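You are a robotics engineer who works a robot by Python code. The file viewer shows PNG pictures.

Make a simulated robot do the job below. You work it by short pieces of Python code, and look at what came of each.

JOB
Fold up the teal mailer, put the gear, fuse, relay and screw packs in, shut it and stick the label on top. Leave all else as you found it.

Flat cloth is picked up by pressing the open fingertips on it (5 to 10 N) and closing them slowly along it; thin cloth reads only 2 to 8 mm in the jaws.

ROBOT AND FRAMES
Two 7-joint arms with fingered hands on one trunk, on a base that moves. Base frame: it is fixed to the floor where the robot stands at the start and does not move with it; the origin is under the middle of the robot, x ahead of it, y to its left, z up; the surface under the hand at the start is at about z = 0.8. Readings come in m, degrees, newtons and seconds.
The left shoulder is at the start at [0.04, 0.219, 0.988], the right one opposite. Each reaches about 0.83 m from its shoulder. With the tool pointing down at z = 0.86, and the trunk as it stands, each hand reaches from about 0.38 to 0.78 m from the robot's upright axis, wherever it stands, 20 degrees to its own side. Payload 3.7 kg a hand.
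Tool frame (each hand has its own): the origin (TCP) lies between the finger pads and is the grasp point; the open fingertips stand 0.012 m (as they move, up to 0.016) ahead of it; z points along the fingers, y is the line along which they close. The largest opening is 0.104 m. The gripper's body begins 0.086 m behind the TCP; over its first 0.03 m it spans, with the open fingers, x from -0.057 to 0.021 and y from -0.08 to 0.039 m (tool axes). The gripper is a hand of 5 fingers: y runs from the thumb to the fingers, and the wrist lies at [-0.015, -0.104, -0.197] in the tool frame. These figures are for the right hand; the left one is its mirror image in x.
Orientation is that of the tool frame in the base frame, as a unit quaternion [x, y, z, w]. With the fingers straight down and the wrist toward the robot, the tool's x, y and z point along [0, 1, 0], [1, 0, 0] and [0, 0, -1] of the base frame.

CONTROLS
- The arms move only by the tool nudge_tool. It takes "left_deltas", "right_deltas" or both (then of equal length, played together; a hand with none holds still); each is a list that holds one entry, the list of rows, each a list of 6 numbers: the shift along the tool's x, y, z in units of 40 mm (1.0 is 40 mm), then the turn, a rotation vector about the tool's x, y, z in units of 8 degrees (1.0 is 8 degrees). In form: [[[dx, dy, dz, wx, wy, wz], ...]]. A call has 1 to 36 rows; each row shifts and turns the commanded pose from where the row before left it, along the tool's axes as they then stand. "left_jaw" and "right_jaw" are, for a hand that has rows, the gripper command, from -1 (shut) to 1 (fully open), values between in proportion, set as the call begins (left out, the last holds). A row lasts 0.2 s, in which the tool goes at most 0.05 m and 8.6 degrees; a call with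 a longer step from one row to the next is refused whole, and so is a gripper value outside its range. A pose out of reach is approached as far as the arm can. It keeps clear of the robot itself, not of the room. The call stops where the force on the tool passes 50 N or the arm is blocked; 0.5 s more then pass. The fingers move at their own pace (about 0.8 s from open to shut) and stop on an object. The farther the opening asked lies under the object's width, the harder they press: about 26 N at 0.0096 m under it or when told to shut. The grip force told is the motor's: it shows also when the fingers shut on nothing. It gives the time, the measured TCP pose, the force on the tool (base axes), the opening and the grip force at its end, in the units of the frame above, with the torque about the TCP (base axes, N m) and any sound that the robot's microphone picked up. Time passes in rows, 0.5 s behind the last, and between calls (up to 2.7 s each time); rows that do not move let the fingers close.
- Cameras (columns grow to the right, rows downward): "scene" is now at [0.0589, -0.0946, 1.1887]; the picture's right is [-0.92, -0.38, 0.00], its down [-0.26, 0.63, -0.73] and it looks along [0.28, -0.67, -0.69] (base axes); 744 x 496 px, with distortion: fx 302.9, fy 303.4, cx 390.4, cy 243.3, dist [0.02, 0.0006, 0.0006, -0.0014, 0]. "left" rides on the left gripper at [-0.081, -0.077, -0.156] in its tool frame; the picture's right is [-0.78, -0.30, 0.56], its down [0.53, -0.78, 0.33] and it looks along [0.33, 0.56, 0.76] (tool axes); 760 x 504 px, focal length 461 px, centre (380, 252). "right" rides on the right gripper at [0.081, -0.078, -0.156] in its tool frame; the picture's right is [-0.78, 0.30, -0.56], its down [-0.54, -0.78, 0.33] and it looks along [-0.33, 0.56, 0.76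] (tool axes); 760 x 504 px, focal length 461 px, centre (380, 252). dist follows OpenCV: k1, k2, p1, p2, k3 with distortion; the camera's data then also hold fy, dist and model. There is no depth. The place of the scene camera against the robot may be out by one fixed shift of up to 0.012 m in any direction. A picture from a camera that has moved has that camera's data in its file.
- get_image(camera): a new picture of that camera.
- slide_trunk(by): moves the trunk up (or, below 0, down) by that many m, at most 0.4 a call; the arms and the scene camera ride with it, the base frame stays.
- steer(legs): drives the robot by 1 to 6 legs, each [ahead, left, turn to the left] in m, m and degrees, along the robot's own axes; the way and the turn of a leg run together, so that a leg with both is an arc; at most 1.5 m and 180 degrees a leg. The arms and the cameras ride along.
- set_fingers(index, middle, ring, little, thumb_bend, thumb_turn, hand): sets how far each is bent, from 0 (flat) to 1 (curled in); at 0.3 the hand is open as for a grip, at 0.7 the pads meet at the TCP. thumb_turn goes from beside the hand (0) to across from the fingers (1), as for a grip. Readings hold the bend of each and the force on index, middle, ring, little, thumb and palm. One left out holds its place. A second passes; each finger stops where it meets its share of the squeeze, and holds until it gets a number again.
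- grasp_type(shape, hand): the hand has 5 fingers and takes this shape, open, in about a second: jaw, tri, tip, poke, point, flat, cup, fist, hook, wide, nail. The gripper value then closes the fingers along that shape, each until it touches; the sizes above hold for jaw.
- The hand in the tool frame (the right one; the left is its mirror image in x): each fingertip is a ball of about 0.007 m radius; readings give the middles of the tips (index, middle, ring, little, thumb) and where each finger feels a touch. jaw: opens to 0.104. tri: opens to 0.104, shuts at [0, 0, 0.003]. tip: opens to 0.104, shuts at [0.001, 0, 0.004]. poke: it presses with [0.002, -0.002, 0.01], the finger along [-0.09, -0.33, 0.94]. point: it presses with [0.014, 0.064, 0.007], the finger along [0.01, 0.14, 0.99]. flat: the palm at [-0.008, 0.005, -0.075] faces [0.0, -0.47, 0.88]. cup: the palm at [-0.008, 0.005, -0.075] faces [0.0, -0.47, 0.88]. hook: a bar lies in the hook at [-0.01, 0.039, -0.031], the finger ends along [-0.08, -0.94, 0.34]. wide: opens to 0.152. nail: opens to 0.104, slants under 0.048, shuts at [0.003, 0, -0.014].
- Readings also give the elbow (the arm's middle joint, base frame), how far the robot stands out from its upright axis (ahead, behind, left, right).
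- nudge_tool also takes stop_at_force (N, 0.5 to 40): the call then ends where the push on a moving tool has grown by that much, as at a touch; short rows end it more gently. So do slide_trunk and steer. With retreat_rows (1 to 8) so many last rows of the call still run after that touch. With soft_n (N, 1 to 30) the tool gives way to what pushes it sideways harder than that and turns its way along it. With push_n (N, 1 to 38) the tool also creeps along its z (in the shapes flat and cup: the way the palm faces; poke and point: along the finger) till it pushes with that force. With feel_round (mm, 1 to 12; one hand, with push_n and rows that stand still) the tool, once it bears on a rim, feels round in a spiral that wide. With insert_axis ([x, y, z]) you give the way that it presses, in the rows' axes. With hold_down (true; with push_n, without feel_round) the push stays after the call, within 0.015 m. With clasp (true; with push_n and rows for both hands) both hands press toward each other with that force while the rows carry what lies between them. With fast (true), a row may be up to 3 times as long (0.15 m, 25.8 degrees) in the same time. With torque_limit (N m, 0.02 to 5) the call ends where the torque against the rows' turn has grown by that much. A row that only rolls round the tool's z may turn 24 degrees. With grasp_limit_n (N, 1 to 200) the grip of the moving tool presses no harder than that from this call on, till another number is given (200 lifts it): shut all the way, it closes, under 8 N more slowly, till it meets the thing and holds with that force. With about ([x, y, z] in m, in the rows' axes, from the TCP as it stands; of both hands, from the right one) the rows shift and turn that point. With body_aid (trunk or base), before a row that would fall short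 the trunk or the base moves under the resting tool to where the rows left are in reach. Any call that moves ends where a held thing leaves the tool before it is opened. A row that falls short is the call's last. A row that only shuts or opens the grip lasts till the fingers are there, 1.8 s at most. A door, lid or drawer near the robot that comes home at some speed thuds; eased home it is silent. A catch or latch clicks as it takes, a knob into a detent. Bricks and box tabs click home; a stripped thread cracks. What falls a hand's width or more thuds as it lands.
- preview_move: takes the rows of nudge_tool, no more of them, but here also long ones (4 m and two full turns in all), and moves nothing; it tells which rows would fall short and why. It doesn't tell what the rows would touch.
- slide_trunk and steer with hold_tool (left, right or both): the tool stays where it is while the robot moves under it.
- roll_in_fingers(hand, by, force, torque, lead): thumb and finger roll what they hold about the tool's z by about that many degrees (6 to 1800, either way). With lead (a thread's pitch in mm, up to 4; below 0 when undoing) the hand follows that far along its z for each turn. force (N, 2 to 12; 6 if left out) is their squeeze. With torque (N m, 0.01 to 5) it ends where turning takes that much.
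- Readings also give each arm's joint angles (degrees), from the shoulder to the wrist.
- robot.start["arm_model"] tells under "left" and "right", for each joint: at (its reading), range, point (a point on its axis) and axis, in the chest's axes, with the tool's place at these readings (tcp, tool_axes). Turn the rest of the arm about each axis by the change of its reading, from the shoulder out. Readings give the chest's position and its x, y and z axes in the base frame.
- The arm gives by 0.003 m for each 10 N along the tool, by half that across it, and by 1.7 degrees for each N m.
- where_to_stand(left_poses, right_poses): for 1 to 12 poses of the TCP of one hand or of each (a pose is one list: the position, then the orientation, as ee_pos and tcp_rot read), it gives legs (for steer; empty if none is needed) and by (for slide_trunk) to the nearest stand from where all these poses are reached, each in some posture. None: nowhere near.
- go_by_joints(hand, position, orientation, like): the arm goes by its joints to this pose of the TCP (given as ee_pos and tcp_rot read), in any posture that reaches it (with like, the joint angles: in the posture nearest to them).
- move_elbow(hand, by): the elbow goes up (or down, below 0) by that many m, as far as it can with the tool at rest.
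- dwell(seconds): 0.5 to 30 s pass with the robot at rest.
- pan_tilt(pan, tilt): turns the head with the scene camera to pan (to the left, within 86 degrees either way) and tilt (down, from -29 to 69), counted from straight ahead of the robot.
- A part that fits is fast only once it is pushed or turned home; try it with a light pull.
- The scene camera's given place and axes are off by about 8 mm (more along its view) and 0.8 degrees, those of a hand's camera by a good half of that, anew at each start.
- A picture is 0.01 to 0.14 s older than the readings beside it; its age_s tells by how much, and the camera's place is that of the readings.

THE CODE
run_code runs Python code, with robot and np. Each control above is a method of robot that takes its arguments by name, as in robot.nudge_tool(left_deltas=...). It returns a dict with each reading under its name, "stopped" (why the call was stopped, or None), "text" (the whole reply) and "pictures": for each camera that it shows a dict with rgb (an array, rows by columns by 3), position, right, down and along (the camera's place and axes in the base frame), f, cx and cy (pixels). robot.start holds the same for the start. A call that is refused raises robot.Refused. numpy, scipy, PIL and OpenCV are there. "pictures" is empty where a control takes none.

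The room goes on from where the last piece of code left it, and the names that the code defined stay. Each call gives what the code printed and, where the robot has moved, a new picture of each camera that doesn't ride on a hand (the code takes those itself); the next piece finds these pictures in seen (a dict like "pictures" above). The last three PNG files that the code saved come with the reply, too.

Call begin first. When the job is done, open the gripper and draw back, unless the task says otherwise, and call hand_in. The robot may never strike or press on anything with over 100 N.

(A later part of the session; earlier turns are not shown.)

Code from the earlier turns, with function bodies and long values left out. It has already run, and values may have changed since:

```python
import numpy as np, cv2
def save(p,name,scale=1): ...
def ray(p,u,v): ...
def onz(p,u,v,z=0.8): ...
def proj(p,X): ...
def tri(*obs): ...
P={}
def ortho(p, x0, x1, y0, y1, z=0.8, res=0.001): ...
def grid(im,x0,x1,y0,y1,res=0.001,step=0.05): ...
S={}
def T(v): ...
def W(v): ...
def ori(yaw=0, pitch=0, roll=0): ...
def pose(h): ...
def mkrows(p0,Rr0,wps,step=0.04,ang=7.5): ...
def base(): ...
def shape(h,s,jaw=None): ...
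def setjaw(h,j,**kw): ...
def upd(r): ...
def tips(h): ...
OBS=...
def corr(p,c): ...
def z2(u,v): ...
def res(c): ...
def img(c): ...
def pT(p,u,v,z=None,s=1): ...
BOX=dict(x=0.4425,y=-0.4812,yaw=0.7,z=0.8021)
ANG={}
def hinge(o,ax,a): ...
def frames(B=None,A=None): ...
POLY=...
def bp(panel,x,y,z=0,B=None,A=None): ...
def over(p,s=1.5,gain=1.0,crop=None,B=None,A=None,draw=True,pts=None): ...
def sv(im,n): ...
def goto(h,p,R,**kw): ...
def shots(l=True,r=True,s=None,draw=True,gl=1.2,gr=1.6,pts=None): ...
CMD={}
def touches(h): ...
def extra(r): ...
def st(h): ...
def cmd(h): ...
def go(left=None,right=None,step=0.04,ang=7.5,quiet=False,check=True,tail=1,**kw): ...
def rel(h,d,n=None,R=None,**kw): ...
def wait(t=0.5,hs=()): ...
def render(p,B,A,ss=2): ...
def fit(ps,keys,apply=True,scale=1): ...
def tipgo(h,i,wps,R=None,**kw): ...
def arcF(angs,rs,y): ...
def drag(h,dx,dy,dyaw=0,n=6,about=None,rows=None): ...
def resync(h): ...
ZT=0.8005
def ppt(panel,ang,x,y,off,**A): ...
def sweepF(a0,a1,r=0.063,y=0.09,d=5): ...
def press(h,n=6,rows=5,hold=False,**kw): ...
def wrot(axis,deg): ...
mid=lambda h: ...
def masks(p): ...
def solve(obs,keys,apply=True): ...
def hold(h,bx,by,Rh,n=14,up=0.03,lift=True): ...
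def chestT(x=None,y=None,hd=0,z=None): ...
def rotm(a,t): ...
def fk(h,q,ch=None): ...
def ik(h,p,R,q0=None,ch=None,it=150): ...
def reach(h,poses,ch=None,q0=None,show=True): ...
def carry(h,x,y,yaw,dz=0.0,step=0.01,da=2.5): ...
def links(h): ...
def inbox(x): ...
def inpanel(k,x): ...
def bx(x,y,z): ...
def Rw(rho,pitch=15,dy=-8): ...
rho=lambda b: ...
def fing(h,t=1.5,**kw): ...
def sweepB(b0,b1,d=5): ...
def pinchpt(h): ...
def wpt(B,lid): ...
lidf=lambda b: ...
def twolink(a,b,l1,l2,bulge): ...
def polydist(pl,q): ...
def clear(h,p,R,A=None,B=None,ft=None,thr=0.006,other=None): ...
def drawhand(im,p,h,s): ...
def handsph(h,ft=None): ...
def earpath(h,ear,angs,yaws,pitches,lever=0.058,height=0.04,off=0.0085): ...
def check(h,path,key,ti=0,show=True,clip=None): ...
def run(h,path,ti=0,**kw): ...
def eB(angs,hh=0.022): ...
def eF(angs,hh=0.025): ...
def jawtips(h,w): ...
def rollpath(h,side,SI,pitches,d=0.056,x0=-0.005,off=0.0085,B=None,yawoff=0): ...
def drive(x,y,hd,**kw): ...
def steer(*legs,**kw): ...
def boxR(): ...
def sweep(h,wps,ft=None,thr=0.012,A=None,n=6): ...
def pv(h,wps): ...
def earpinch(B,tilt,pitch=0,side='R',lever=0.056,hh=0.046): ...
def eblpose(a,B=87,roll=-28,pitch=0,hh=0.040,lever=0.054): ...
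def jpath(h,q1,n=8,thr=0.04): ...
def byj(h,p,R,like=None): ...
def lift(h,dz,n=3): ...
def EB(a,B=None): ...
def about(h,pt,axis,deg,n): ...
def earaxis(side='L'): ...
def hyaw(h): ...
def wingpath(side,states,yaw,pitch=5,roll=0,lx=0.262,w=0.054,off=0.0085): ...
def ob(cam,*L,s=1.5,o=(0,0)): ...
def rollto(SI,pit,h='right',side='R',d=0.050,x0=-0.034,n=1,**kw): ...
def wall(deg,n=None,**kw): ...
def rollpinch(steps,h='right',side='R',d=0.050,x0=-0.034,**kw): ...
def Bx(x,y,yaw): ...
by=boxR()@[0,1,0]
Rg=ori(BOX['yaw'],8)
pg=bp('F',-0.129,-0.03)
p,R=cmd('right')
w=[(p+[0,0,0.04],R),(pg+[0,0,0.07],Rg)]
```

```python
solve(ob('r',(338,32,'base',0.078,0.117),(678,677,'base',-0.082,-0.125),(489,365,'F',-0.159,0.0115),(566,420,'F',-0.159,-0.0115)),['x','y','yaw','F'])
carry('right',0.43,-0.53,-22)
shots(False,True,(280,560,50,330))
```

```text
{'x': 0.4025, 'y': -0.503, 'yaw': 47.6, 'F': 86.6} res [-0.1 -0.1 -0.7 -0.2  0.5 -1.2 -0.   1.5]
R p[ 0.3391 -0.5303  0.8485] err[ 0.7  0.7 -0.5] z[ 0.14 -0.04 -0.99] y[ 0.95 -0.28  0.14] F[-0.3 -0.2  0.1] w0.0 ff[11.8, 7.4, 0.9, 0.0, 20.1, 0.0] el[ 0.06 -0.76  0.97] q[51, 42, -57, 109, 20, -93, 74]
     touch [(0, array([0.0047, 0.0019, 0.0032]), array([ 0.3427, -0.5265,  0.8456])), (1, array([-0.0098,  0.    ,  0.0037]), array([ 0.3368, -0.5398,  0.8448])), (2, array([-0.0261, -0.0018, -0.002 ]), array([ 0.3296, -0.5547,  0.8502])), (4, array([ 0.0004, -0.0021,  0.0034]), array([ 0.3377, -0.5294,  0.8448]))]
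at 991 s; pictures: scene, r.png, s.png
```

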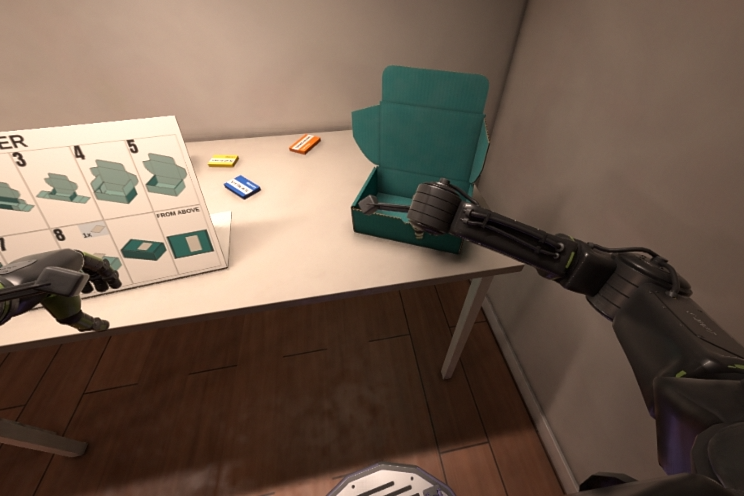

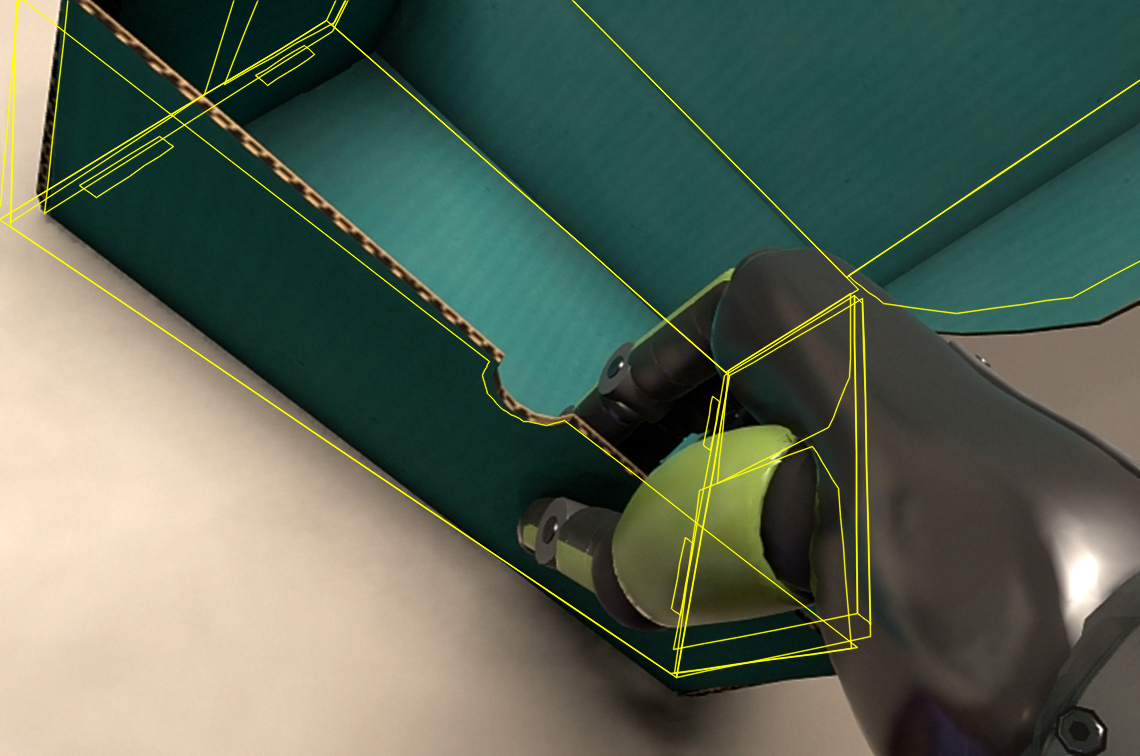

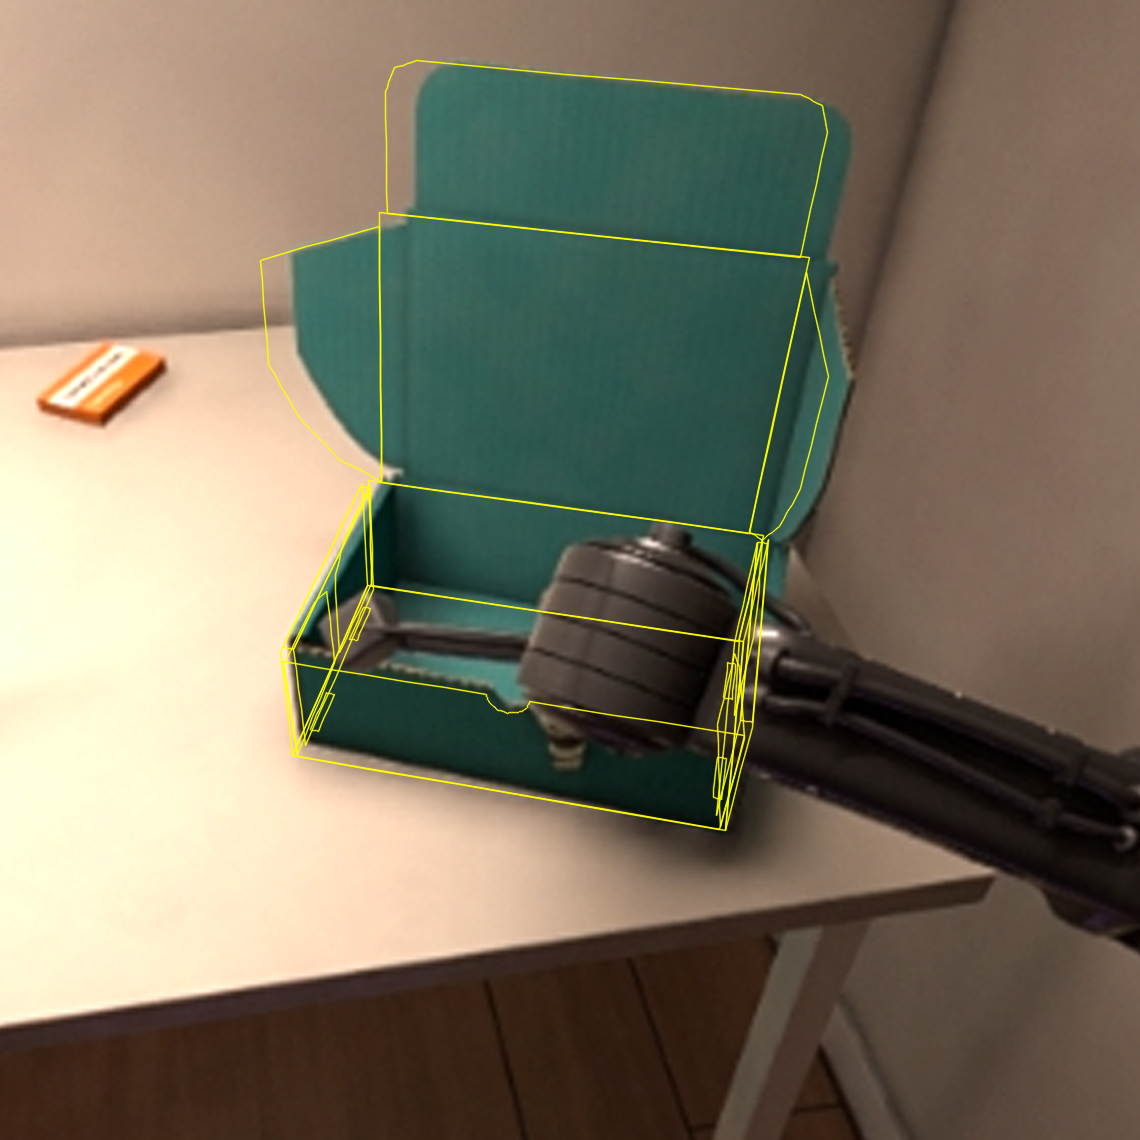

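```python
setjaw('right',2*0.04/0.104-1,grasp_limit_n=200)
lift('right',0.075)
shots(False,True,None,draw=False)
go(right=(np.array([0.25,-0.60,0.95]),ori(10,10)))
r=upd(robot.slide_trunk(by=0.25));extra(r);CMD.clear();base();print([l for l in r['text'].split('\n') if 'trunk' in l])
r=upd(robot.pan_tilt(pan=5,tilt=42))
P['s']=img('scene');sv(over(P['s'],s=1.6,draw=False),'s.png')
```

```text
R p[ 0.3377 -0.5316  0.9232] z[ 0.14 -0.04 -0.99] y[ 0.95 -0.28  0.14] F[-0.5 -0.   0.5] w0.04 ff[0.1, 0.1, 0.0, 0.0, 0.1, 0.0] el[ 0.09 -0.76  1.  ] q[59, 41, -53, 112, 27, -101, 70]
R p[ 0.2496 -0.5997  0.9504] err[-0.4  0.3  0.4] z[ 0.17  0.03 -0.98] y[0.97 0.17 0.17] F[0.4 0.5 0.2] w0.04 ff[0.1, 0.0, 0.0, 0.1, 0.0, 0.0] el[-0.04 -0.88  1.06] q[46, 74, -39, 133, 50, -73, 53]
   >> ['right hand out of reach, approached as far as the arm can: row 1']
base [-0.2321 -0.3815] 7.9 chest z 1.2341 [0.531, 0.287, 0.59, 0.595]
['trunk travel left (down, up): [-0.471, 0.0]']
at 999 s; pictures: scene, r.png, s.png
```

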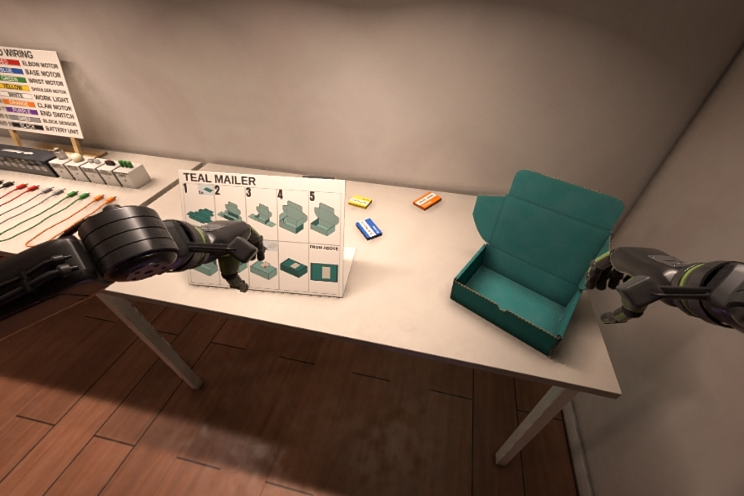

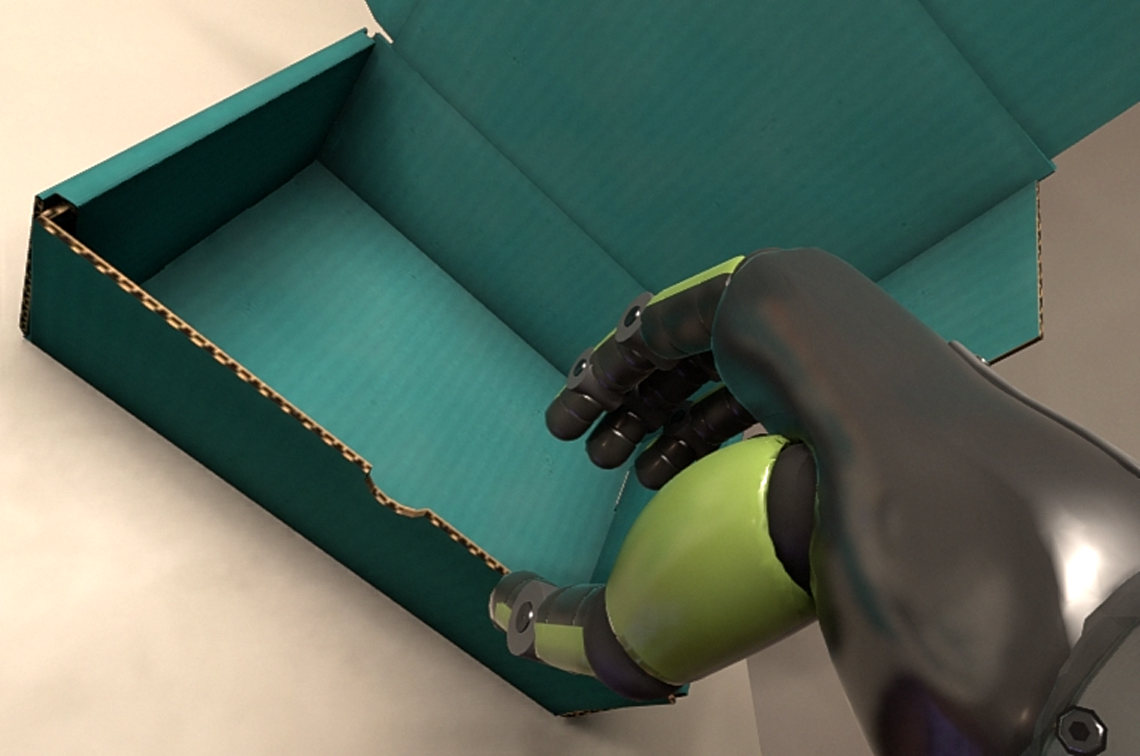

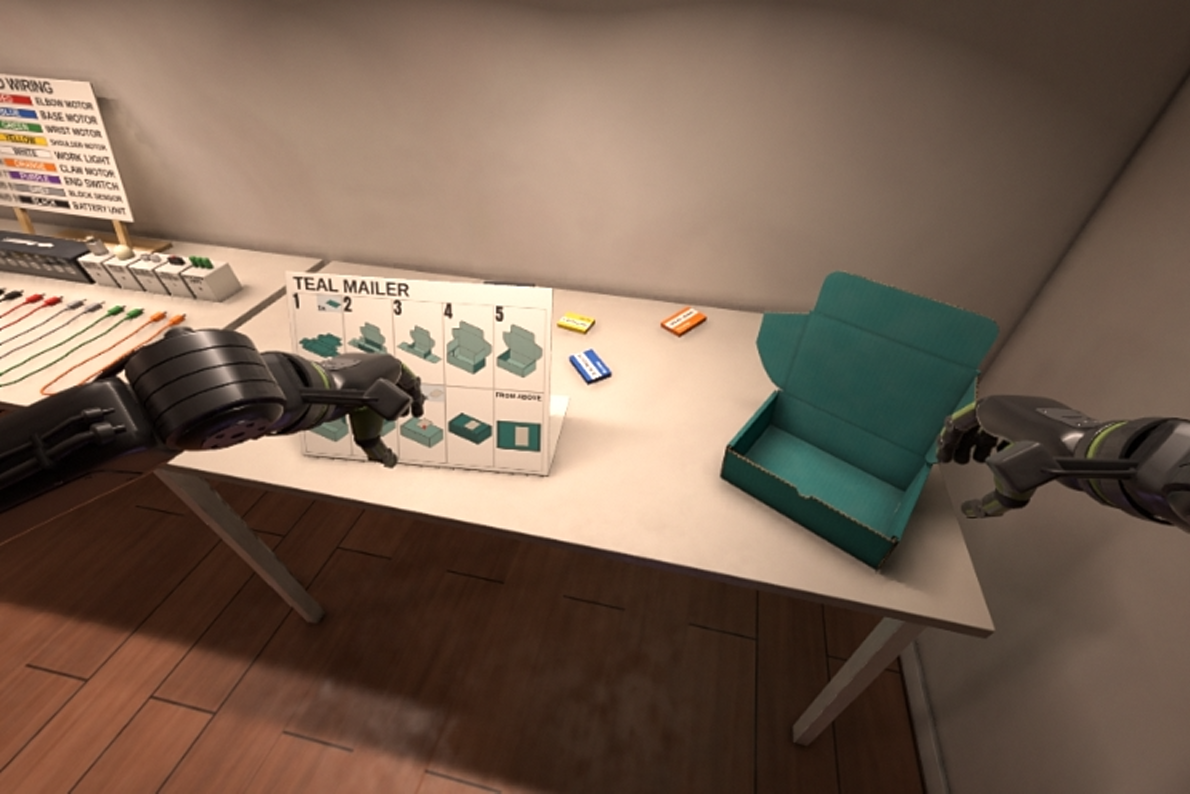

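```python
solve(ob('r',(318,160,'base',0.080,0.117),(558,714,'base',-0.082,-0.125),(30,339,'base',-0.082,0.125),(370,468,'F',-0.159,0.0115),(428,513,'F',-0.159,-0.0115),(1054,168,'lid',0.32,-0.1135),(1040,338,'wR',0.288,-0.1825)),['x','y','yaw','F','lid','wR'])
r=upd(robot.move_elbow(hand='right',by=-0.2));extra(r);st('right');base()
st('left')
w=[(np.array([0.25,0.05,1.2]),ori(10,30)),(np.array([0.40,0.12,1.27]),ori(0,25))]
print(pv('left',w))
```

```text
{'x': 0.4303, 'y': -0.5393, 'yaw': -25.5, 'F': 85.9, 'lid': -2.3, 'wR': 73.9} res [-0.4  0.6 -0.9 -0.8 -1.2 -1.9  0.9  0.9  1.1  0.5  0.5  0.3  0.2 -0.2]
R p[ 0.2496 -0.5994  1.0671] z[ 0.17  0.03 -0.98] y[0.97 0.17 0.17] F[ 0.   0.8 -0.3] w0.04 ff[0.0, 0.0, 0.1, 0.0, 0.0, 0.0] el[-0.   -0.7   0.98] q[26, 24, 8, 133, 28, -110, 10]
base [-0.2322 -0.3815] 7.9 chest z 1.2327 [0.53, 0.288, 0.591, 0.415]
L p[ 0.1906 -0.021   1.0432] z[ 0.14  0.02 -0.99] y[0.98 0.17 0.14] F[ 1.7 -0.1  0.7] w0.0494 ff[0.0, 0.0, 0.1, 0.0, 0.0, 0.1] el[-0.17  0.15  1.18] q[53, 72, -50, 127, 48, -72, 55]
every row is in reach
at 1001 s; pictures: scene
```

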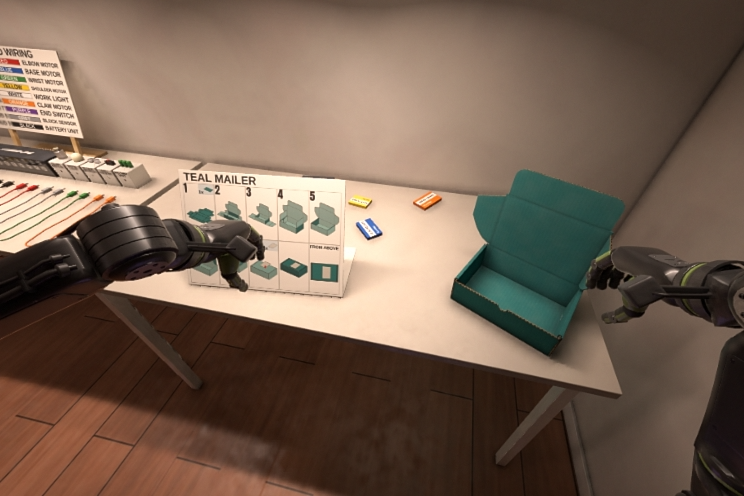

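```python
go(left=[(np.array([0.27,-0.10,1.2]),ori(8,28))],right=[(np.array([0.27,-0.56,1.2]),ori(8,28))])
links('left');links('right')
r=upd(robot.move_elbow(hand='left',by=-0.05));extra(r);links('left')
steer([0.10,0.38,-8])
st('left');st('right')
r=upd(robot.pan_tilt(pan=5,tilt=40))
shots(True,True,None,draw=False,gl=1,gr=1.2)
```

```text
L p[ 0.2697 -0.1004  1.2005] err[-0.3 -0.4  0.5] z[ 0.47  0.07 -0.88] y[0.87 0.13 0.47] F[-1.4  0.1  0.4] w0.0494 ff[0.0, 0.1, 0.1, 0.0, 0.0, 0.0] el[-0.05  0.11  1.18] q[72, 50, -48, 124, 37, -87, 56]
R p[ 0.2711 -0.5615  1.2014] err[ 1.1 -1.5  1.4] z[ 0.47  0.06 -0.88] y[0.87 0.13 0.47] F[-0.  -0.2 -0.2] w0.04 ff[0.0, 0.0, 0.0, 0.0, 0.0, 0.1] el[ 0.06 -0.76  1.08] q[48, 40, -10, 136, 35, -105, 35]
    left elbow [-0.049  0.107  1.18 ] wrist [ 0.084 -0.109  1.326]
    right elbow [ 0.062 -0.759  1.084] wrist [ 0.089 -0.598  1.328]
    left elbow [-0.031  0.078  1.131] wrist [ 0.084 -0.11   1.325]
base [-0.1611  0.0048] 0.40000000000000213 chest z 1.2333 [0.584, 0.288, 0.501, 0.494]
L p[0.3751 0.2146 1.1999] z[ 0.47  0.   -0.88] y[0.88 0.01 0.47] F[-0.7  0.1 -0.3] w0.0494 ff[0.0, 0.0, 0.0, 0.0, 0.1, 0.0] el[0.1  0.43 1.13] q[62, 42, -34, 124, 32, -94, 46]
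R p[ 0.3135 -0.2408  1.201 ] z[ 0.47  0.   -0.88] y[0.88 0.01 0.47] F[ 0.  -0.3  0. ] w0.04 ff[0.0, 0.1, 0.0, 0.0, 0.0, 0.0] el[ 0.08 -0.41  1.08] q[48, 40, -10, 136, 35, -105, 35]
at 1008 s; pictures: scene, l.png, r.png
```

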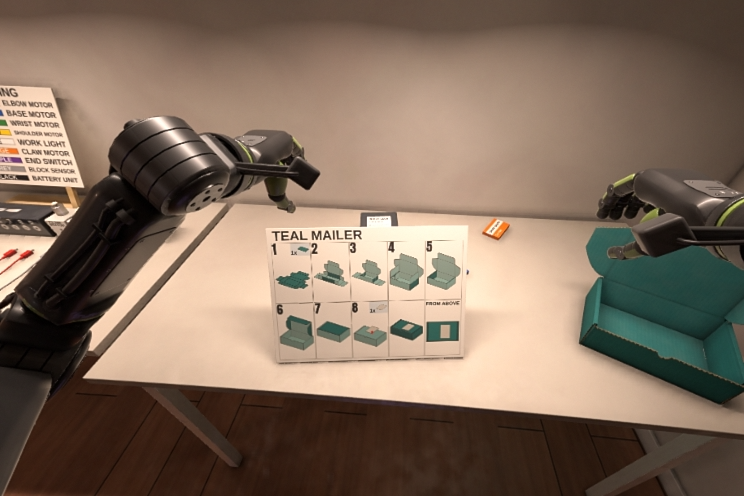

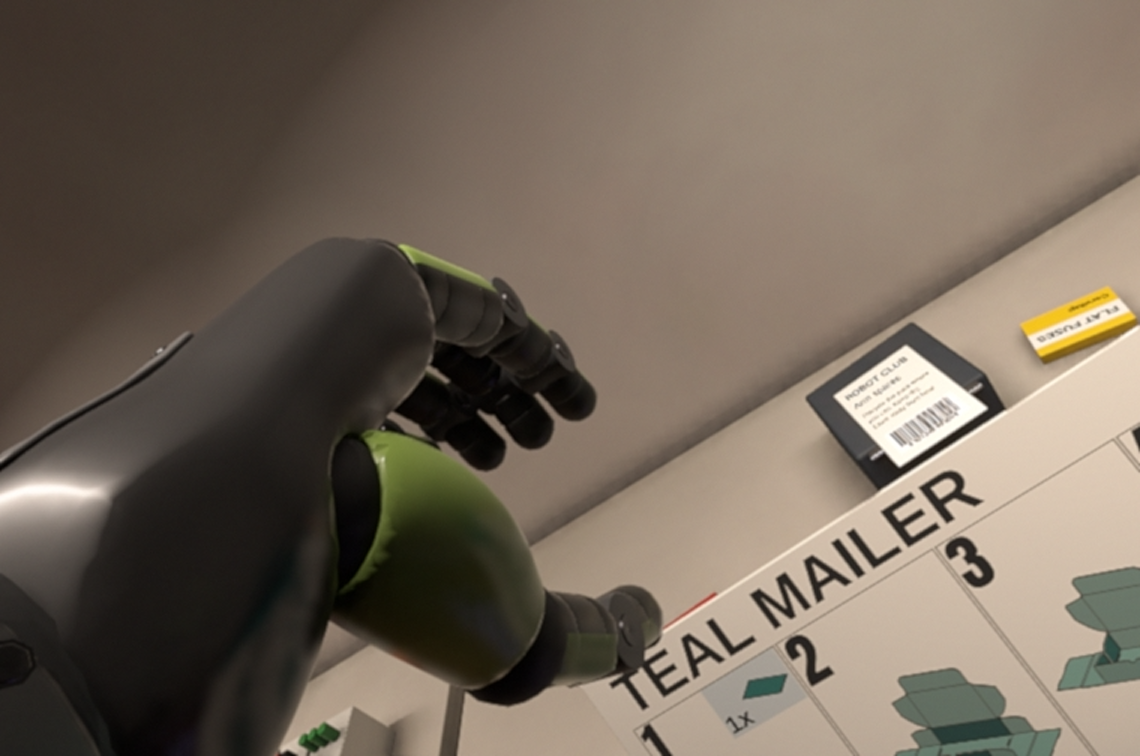

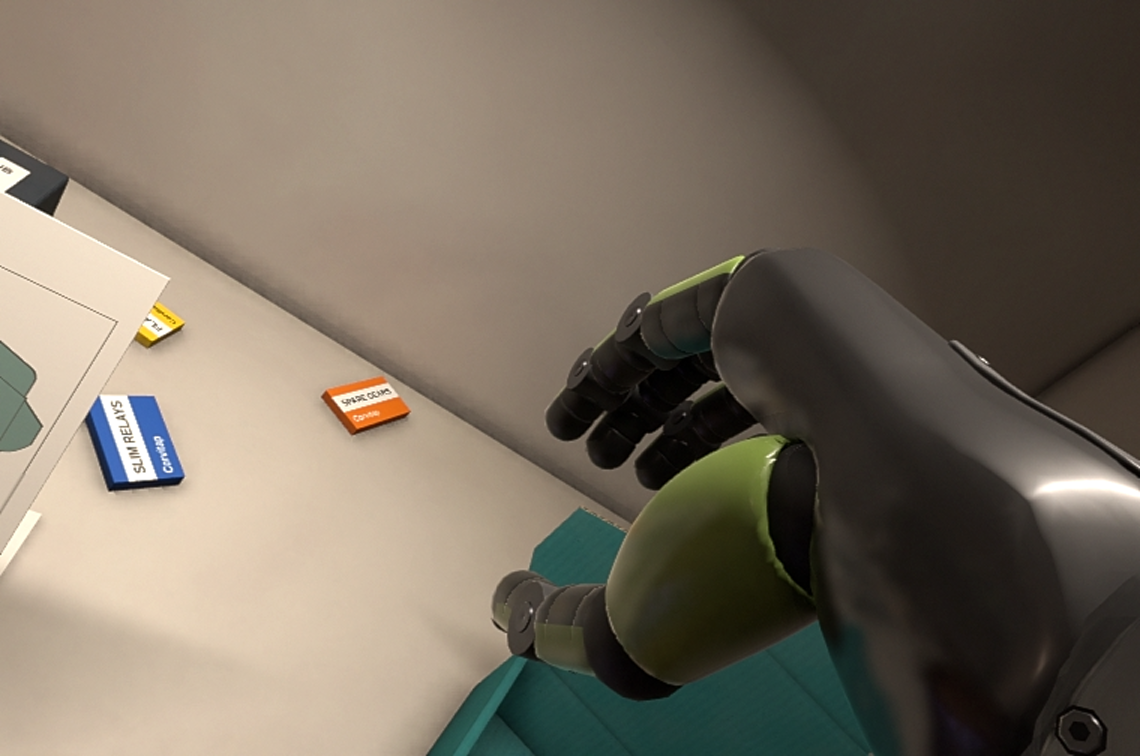

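```python
steer([0.11,0,0])
P['r1']=img('right');sv(over(P['r1'],gain=1.2,draw=False),'r.png')
w=[(np.array([0.60,0.33,1.2]),ori(15,0))]
print(pv('left',w))
go(left=w);links('left')
P['l1']=img('left');sv(over(P['l1'],gain=1.0,draw=False),'l.png')
```

```text
base [-0.0491  0.004 ] 0.1999999999999993 chest z 1.2325 [0.584, 0.288, 0.5, 0.495]
every row is in reach
L p[0.5976 0.3323 1.2031] err[-2.4  2.3  3.1] z[-0. -0. -1.] y[ 0.97  0.26 -0.  ] F[-0.1 -0.5 -0.9] w0.0494 ff[0.0, 0.0, 0.0, 0.1, 0.1, 0.0] el[0.26 0.38 1.22] q[84, 31, -38, 64, 38, -98, 26]
    left elbow [0.267 0.38  1.22 ] wrist [0.491 0.321 1.4  ]
at 1011 s; pictures: scene, r.png, l.png
```

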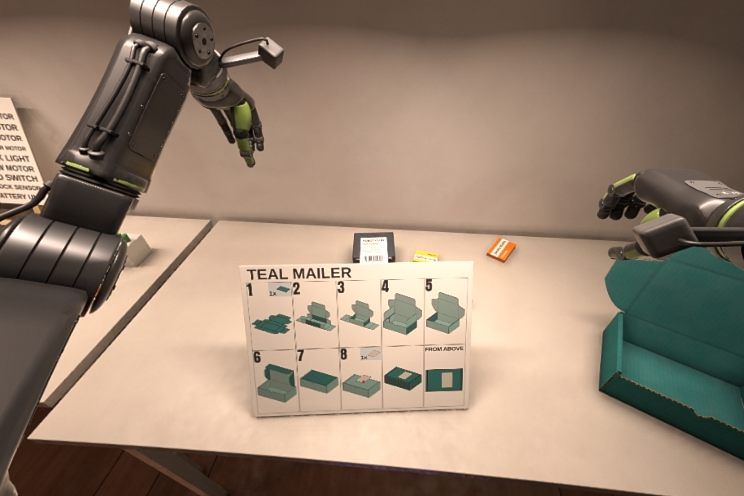

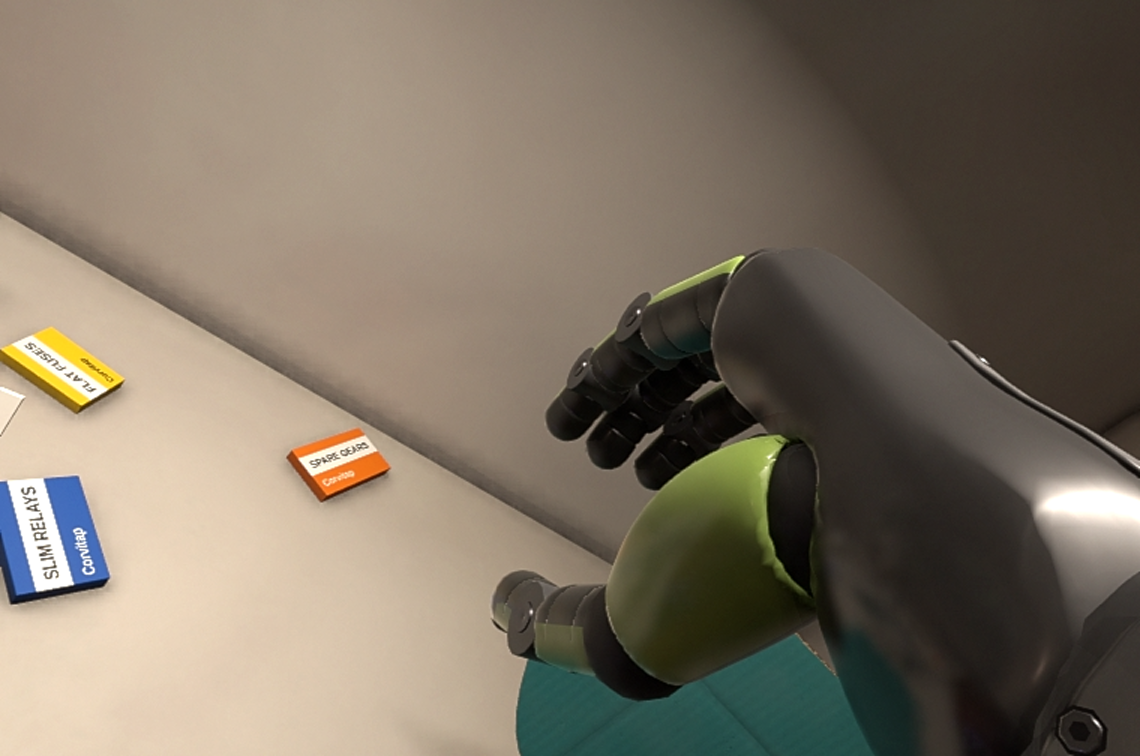

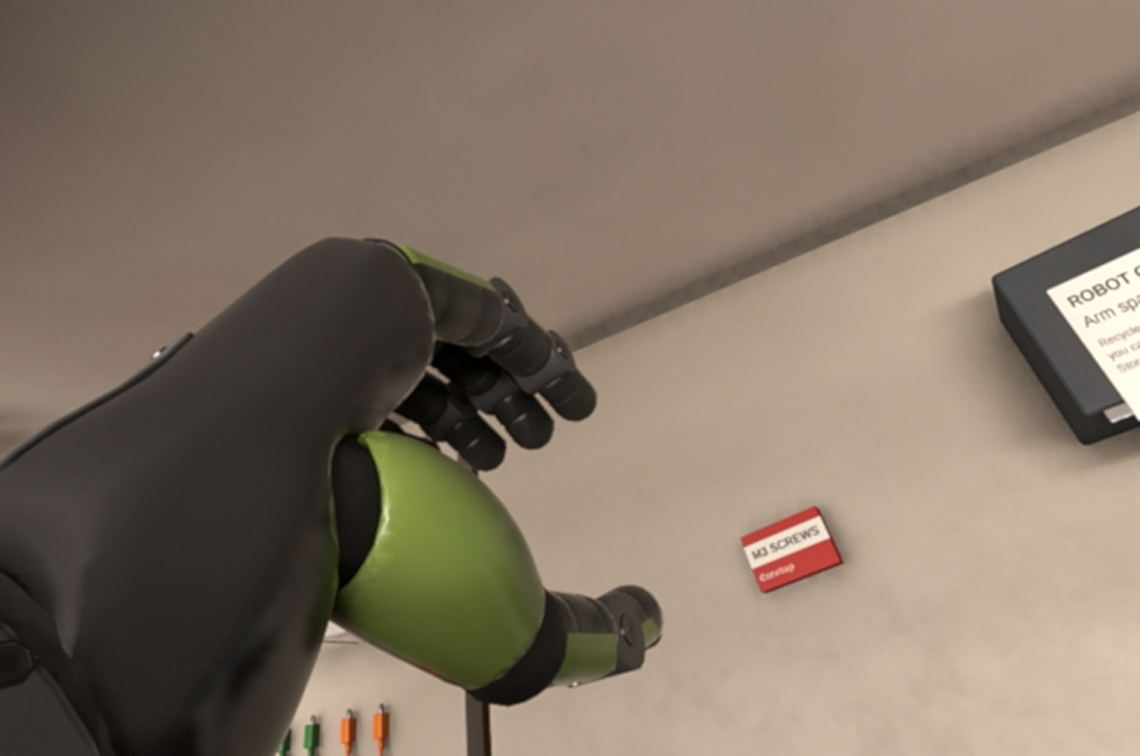

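```python
w=[(np.array([0.60,0.17,1.2]),ori(-15,-5))]
print(pv('left',w))
go(left=w);links('left')
P['l2']=img('left');sv(over(P['l2'],gain=1.0,draw=False),'l.png')
w=[(np.array([0.56,-0.2,1.15]),ori(15,0))]
print(pv('right',w))
go(right=w);links('right')
P['r2']=img('right');sv(over(P['r2'],gain=1.2,draw=False),'r.png')
for k in('l1','l2','r1','r2'): print(k,T(P[k]['position']))
```

```text
every row is in reach
L p[0.599  0.1689 1.199 ] err[-1.  -1.1 -1. ] z[-0.08  0.02 -1.  ] y[ 0.96 -0.26 -0.09] F[ 1.  -0.3  0.1] w0.0494 ff[0.1, 0.0, 0.0, 0.0, 0.1, 0.1] el[0.3  0.3  1.23] q[87, 16, -38, 57, 48, -97, 9]
    left elbow [0.298 0.301 1.232] wrist [0.517 0.21  1.405]
every row is in reach
R p[ 0.5593 -0.1997  1.1509] err[-0.7  0.3  0.9] z[ 0. -0. -1.] y[0.97 0.26 0.  ] F[ 0.2 -0.7  0. ] w0.04 ff[0.0, 0.0, 0.1, 0.0, 0.0, 0.1] el[ 0.27 -0.34  1.15] q[70, 25, -27, 82, 43, -100, 11]
    right elbow [ 0.271 -0.334  1.146] wrist [ 0.462 -0.238  1.348]
l1 [0.5444 0.2357 1.362 ]
l2 [0.5169 0.1101 1.3634]
r1 [ 0.2776 -0.1561  1.303 ]
r2 [ 0.4616 -0.1356  1.3091]
at 1015 s; pictures: scene, l.png, r.png
```

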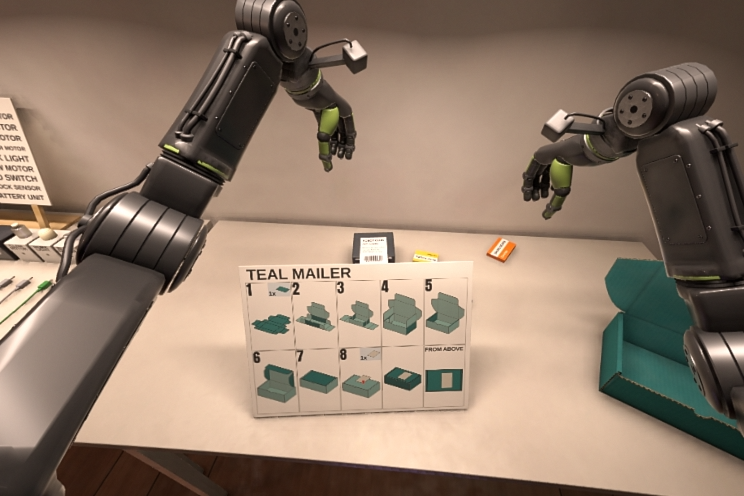

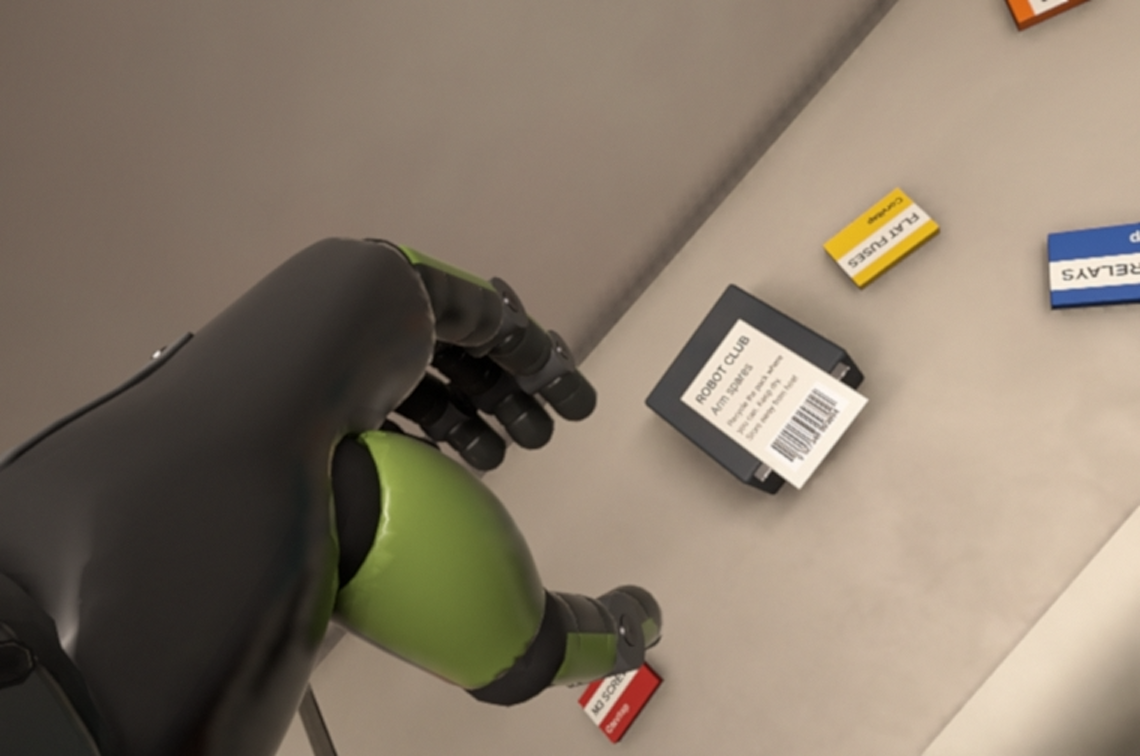

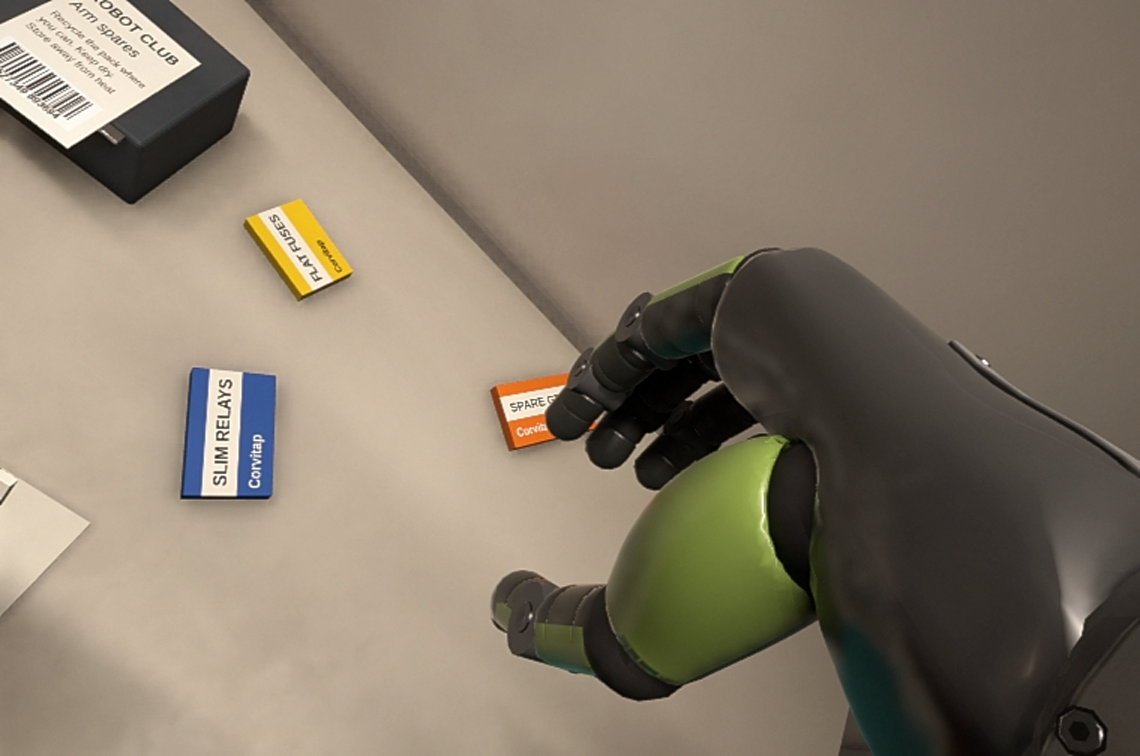

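```python
def TR(*o):
    X,e=tri(*[(P[k],(u+.5)/1.5-.5,(v+.5)/1.5-.5) for k,u,v in o]);return T(X),np.round(np.array(e)*1000,1)
print('label B',TR(('l2',741,319),('r2',201,64)))
print('label C',TR(('l2',867,401),('r2',67,148)))
print('label A',TR(('l2',682,400),('l1',1047,291)))
print('disp top BR',TR(('l2',731,285),('r2',249,70)))
print('disp top FR',TR(('l2',845,353),('r2',140,150)))
print('disp top BL',TR(('l2',646,402),('l1',993,279)))
print('disp bot FR',TR(('l2',864,379),('r2',131,203)))
print('yellow',TR(('l2',898,188),('r2',352,272),('r1',125,379)),TR(('l2',824,245),('r2',300,199),('r1',52,327)))
print('blue',TR(('l2',1047,235),('r2',276,375),('r1',79,476)))
for nm,k,pts in (('yellow','r2',[(300,199),(352,272),(298,296),(245,219)]),('blue','r2',[(192,368),(276,375),(271,497),(183,496)]),('orange','r1',[(292,451),(360,429),(390,465),(326,494)]),('red','l1',[(741,538),(815,507),(841,562),(764,592)])):
    X=np.array([pT(P[k],u,v,0.813,1.5) for u,v in pts]);d=np.roll(X,-1,0)-X
    print(nm,X.mean(0),np.round(np.linalg.norm(d,axis=1),4),np.round(np.degrees(np.arctan2(d[:,1],d[:,0])),1))
print('card rear foot',pT(P['r2'],90,522,0.802,1.5),pT(P['l2'],1139,507,0.802,1.5),pT(P['l2'],921,755,0.802,1.5))
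print('back edge',pT(P['r2'],420,195,0.8,1.5),pT(P['l2'],740,190,0.8,1.5),pT(P['l1'],800,258,0.8,1.5))
```

```text
label B (array([0.7716, 0.0972, 0.8774]), array([0.4, 0.4]))
label C (array([0.661 , 0.0828, 0.8738]), array([0.4, 0.4]))
label A (array([0.7671, 0.1746, 0.8663]), array([1.7, 1.7]))
disp top BR (array([0.8005, 0.0825, 0.8746]), array([0.6, 0.6]))
disp top FR (array([0.6978, 0.0671, 0.8676]), array([0.1, 0.1]))
disp top BL (array([0.7924, 0.1986, 0.859 ]), array([0.8, 0.8]))
disp bot FR (array([0.697 , 0.0672, 0.802 ]), array([1.3, 1.3]))
yellow (array([ 0.785 , -0.0645,  0.8129]), array([1.4, 0.8, 2.2])) (array([0.7972, 0.0047, 0.8134]), array([1.2, 1. , 2.1]))
blue (array([ 0.6762, -0.0898,  0.8123]), array([1.7, 1. , 2. ]))
yellow [ 0.7661 -0.0243  0.813 ] [0.0708 0.0513 0.0697 0.0495] [-100.4  168.8   78.2  -10. ]
blue [ 0.6256 -0.0998  0.813 ] [0.0538 0.0885 0.0528 0.0871] [ -45.5 -137.1  133.    43.5]
orange [ 0.8362 -0.2663  0.813 ] [0.0965 0.0523 0.0973 0.0545] [ -32.6 -120.6  148.7   58.5]
red [0.6514 0.3905 0.813 ] [0.0645 0.0449 0.0634 0.0454] [ -80.  -168.7  100.5   12.6]
card rear foot [ 0.5332 -0.0859  0.802 ] [0.5164 0.0207 0.802 ] [0.4884 0.2309 0.802 ]
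back edge [ 0.9062 -0.0436  0.8   ] [0.9063 0.0071 0.8   ] [0.9063 0.3257 0.8   ]
at 1015 s; pictures: none, as the robot has not moved
```

```python
P['s']=img('scene')
def TR2(*o):
    X,e=tri(*[(P[k],(u+.5)/s-.5,(v+.5)/s-.5) for k,u,v,s in o]);return T(X),np.round(np.array(e)*1000,1)
cTR=TR2(('s',474,261,1),('r1',24,397,1.5),('r',170,279,1.5));cTL=TR2(('s',240,265,1),('l',581,686,1.5))
print(cTR,cTL,pT(P['s'],254,417,0.801),pT(P['s'],468,409,0.801))
CARD0=dict(TR=cTR[0],TL=cTL[0],BL=pT(P['s'],254,417,0.801),BR=pT(P['s'],468,409,0.801))
PK={'orange':dict(c=[0.8362,-0.2663],a=58.5,w=0.053,l=0.097),'yellow':dict(c=[0.7661,-0.0243],a=-11,w=0.050,l=0.070),'blue':dict(c=[0.6256,-0.0998],a=-46.5,w=0.053,l=0.088),'red':dict(c=[0.6514,0.3905],a=11.5,w=0.045,l=0.064)}
from scipy.spatial import cKDTree
def quad(a,b,c,d,n=0.012):
    a,b,c,d=map(np.array,(a,b,c,d));nu=int(np.linalg.norm(b-a)/n)+2;nv=int(np.linalg.norm(d-a)/n)+2
    return np.array([(a+(b-a)*u)*(1-v)+(d+(c-d)*u)*v for u in np.linspace(0,1,nu) for v in np.linspace(0,1,nv)])
def boxpts():
    F=frames();out=[]
    for k,pl in POLY.items():
        if k.startswith(('slot','e','r','I','base')): continue
        pl=np.array(pl,float);lo,hi=pl.min(0),pl.max(0)
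        g=np.array([[x,y] for x in np.arange(lo[0],hi[0],0.012) for y in np.arange(lo[1],hi[1],0.012)])
        g=g[[cv2.pointPolygonTest((pl*1000).astype(np.float32),(float(x*1000),float(y*1000)),False)>=0 for x,y in g]]
        e=np.vstack([np.linspace(a,b,12) for a,b in zip(pl,np.roll(pl,-1,0))]);g=np.vstack([g,e])
        out.append(np.c_[g,np.zeros(len(g)),np.ones(len(g))]@F[k].T[:,:3])
    return np.vstack(out)
def mkobs():
    global OBS
    C=CARD0;rR=np.array([0.535,-0.088,0.803]);rL=np.array([0.478,0.335,0.803])
    card=np.vstack([quad(C['BL'],C['BR'],C['TR'],C['TL']),quad(rL,rR,C['TR'],C['TL'])])
    d=[np.array(x) for x in([0.697,0.067],[0.8005,0.0815],[0.785,0.2],[0.682,0.186])]
    z=lambda p,h:np.r_[p,h]
    disp=np.vstack([quad(*[z(p,0.873) for p in d],n=0.006)]+[quad(z(a,0.8),z(b,0.8),z(b,0.873),z(a,0.873),n=0.006) for a,b in zip(d,d[1:]+d[:1])])
    OBS={'card':cKDTree(card),'disp':cKDTree(disp),'box':cKDTree(boxpts())}
mkobs()
def armclear(h,q,ch=None,ft=None,thr=0.05,hand=True):
    p,R,pts,_=fk(h,q,ch);res={}
    X=[np.linspace(pts[1],pts[3],12),np.linspace(pts[3],pts[5],12),pts[3][None]];r=[np.full(12,0.06),np.full(12,0.048),[0.075]];nm=['upper']*12+['fore']*12+['elbow']
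    if hand:
        c,rr,n2=handsph(h,ft);X.append(p+c@R.T);r.append(rr);nm+=[n if n in('cam','wrist') else 'hand' for n in n2]
    X=np.vstack(X);r=np.concatenate(r);nm=np.array(nm)
    D={k:t.query(X)[0]-r for k,t in OBS.items()};D['wall']=0.906-X[:,0]-r;D['rwall']=X[:,1]+1.0-r
    D['table']=np.where((X[:,0]>0.2)&(nm!='hand'),X[:,2]-r-ZT,1)
    for k,d in D.items():
        for n in set(nm):
            m=d[nm==n].min()
            if m<thr: res[f'{n}/{k}']=int(m*1000)
    return res
def stance(h,ch,poses,q0,ft=None,thr=0.05):
    for p,R in poses:
        q0,e,pts=ik(h,np.array(p),R,q0,ch);print('  err%.3f'%e,np.round(q0).astype(int),'sh',np.round(pts[1],2),'el',np.round(pts[3],2),'wr',np.round(pts[5],2),armclear(h,q0,ch,ft,thr))
    return q0
def gpose(k,yaw=None,roll=0,along=0,z=0.0138):
    d=PK[k];yaw=d['a'] if yaw is None else yaw;R=ori(yaw,0,roll)
    return np.r_[d['c'],ZT+z]+ori(yaw)[:,0]*along,R
q_=[60,30,-50,70,70,-60,-10]
for nm,ch,g,w_ in (('orange',chestT(-0.01,-0.09,45,1.1),gpose('orange',roll=-10,along=0.008),0.07),('yellow',chestT(-0.01,-0.17,45,1.15),gpose('yellow',79,-8),0.088),('yellow',chestT(-0.01,-0.2,45,1.2),gpose('yellow',-11,0),0.07),('blue',chestT(-0.03,-0.2,50,1.15),gpose('blue',133.5,0),0.07)):
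    print(nm);stance('right',ch,[(g[0]+[0,0,0.1],g[1]),g],q_,jawtips('right',w_))
```

```text
(array([ 0.4903, -0.0939,  1.067 ]), array([0.1, 0.8, 0.9])) (array([0.3905, 0.2813, 1.1157]), array([1.3, 1.3])) [0.2886 0.3011 0.801 ] [ 0.3447 -0.1148  0.801 ]
orange
  err0.000 [ 70  67 -35  29  81 -73 -63] sh [ 0.17 -0.22  1.1 ] el [ 0.47 -0.33  1.07] wr [ 0.76 -0.34  1.11] {'hand/wall': 14}
  err0.000 [ 59  62 -32  21  88 -63 -73] sh [ 0.17 -0.22  1.1 ] el [ 0.47 -0.31  1.04] wr [ 0.76 -0.34  1.01] {'fore/box': 46, 'hand/wall': 14}
yellow
  err0.000 [ 71  42 -45  38  79 -67 -52] sh [ 0.17 -0.3   1.15] el [ 0.48 -0.27  1.09] wr [ 0.73 -0.12  1.11] {}
  err0.000 [ 65  36 -43  25  82 -57 -64] sh [ 0.17 -0.3   1.15] el [ 0.47 -0.24  1.05] wr [ 0.73 -0.12  1.01] {'hand/disp': 35}
yellow
  err0.000 [ 68  29 -50  41  23 -76  64] sh [ 0.17 -0.33  1.2 ] el [ 0.46 -0.23  1.11] wr [ 0.66 -0.02  1.11] {'fore/card': 36}
  err0.000 [ 65  20 -51  19  21 -57  65] sh [ 0.17 -0.33  1.2 ] el [ 0.44 -0.19  1.09] wr [ 0.66 -0.02  1.01] {'fore/card': -4, 'elbow/card': 37}
blue
  err0.000 [  63   54  -42   51  100 -100  -89] sh [ 0.16 -0.31  1.15] el [ 0.47 -0.33  1.08] wr [ 0.71 -0.17  1.11] {}
  err0.000 [ 55  50 -43  43  99 -92 -99] sh [ 0.16 -0.31  1.15] el [ 0.46 -0.32  1.04] wr [ 0.71 -0.17  1.01] {}
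at 1015 s; pictures: none, as the robot has not moved
```

```python
CARD0['TL']=pT(P['s'],240,265,1.067);print(CARD0);mkobs()
upd(robot.pan_tilt(pan=0,tilt=69));P['sd']=img('scene');print(T(P['sd']['position']))
sv(over(P['sd'],gain=1.8,draw=False,pts=[np.array([x,0.004,0.8]) for x in (0.05,0.1,0.15,0.2,0.25)]),'s1.png')
upd(robot.pan_tilt(pan=-60,tilt=69));P['sd2']=img('scene')
sv(over(P['sd2'],gain=1.8,draw=False,pts=[np.array([-0.049+r_*0.707,0.004-r_*0.707,0.8]) for r_ in (0.1,0.15,0.2,0.25,0.3)]),'s2.png')
```

```text
{'TR': array([ 0.4903, -0.0939,  1.067 ]), 'TL': array([0.4354, 0.3179, 1.067 ]), 'BL': array([0.2886, 0.3011, 0.801 ]), 'BR': array([ 0.3447, -0.1148,  0.801 ])}
[0.0453 0.0114 1.3991]
at 1018 s; pictures: scene, s1.png, s2.png
```

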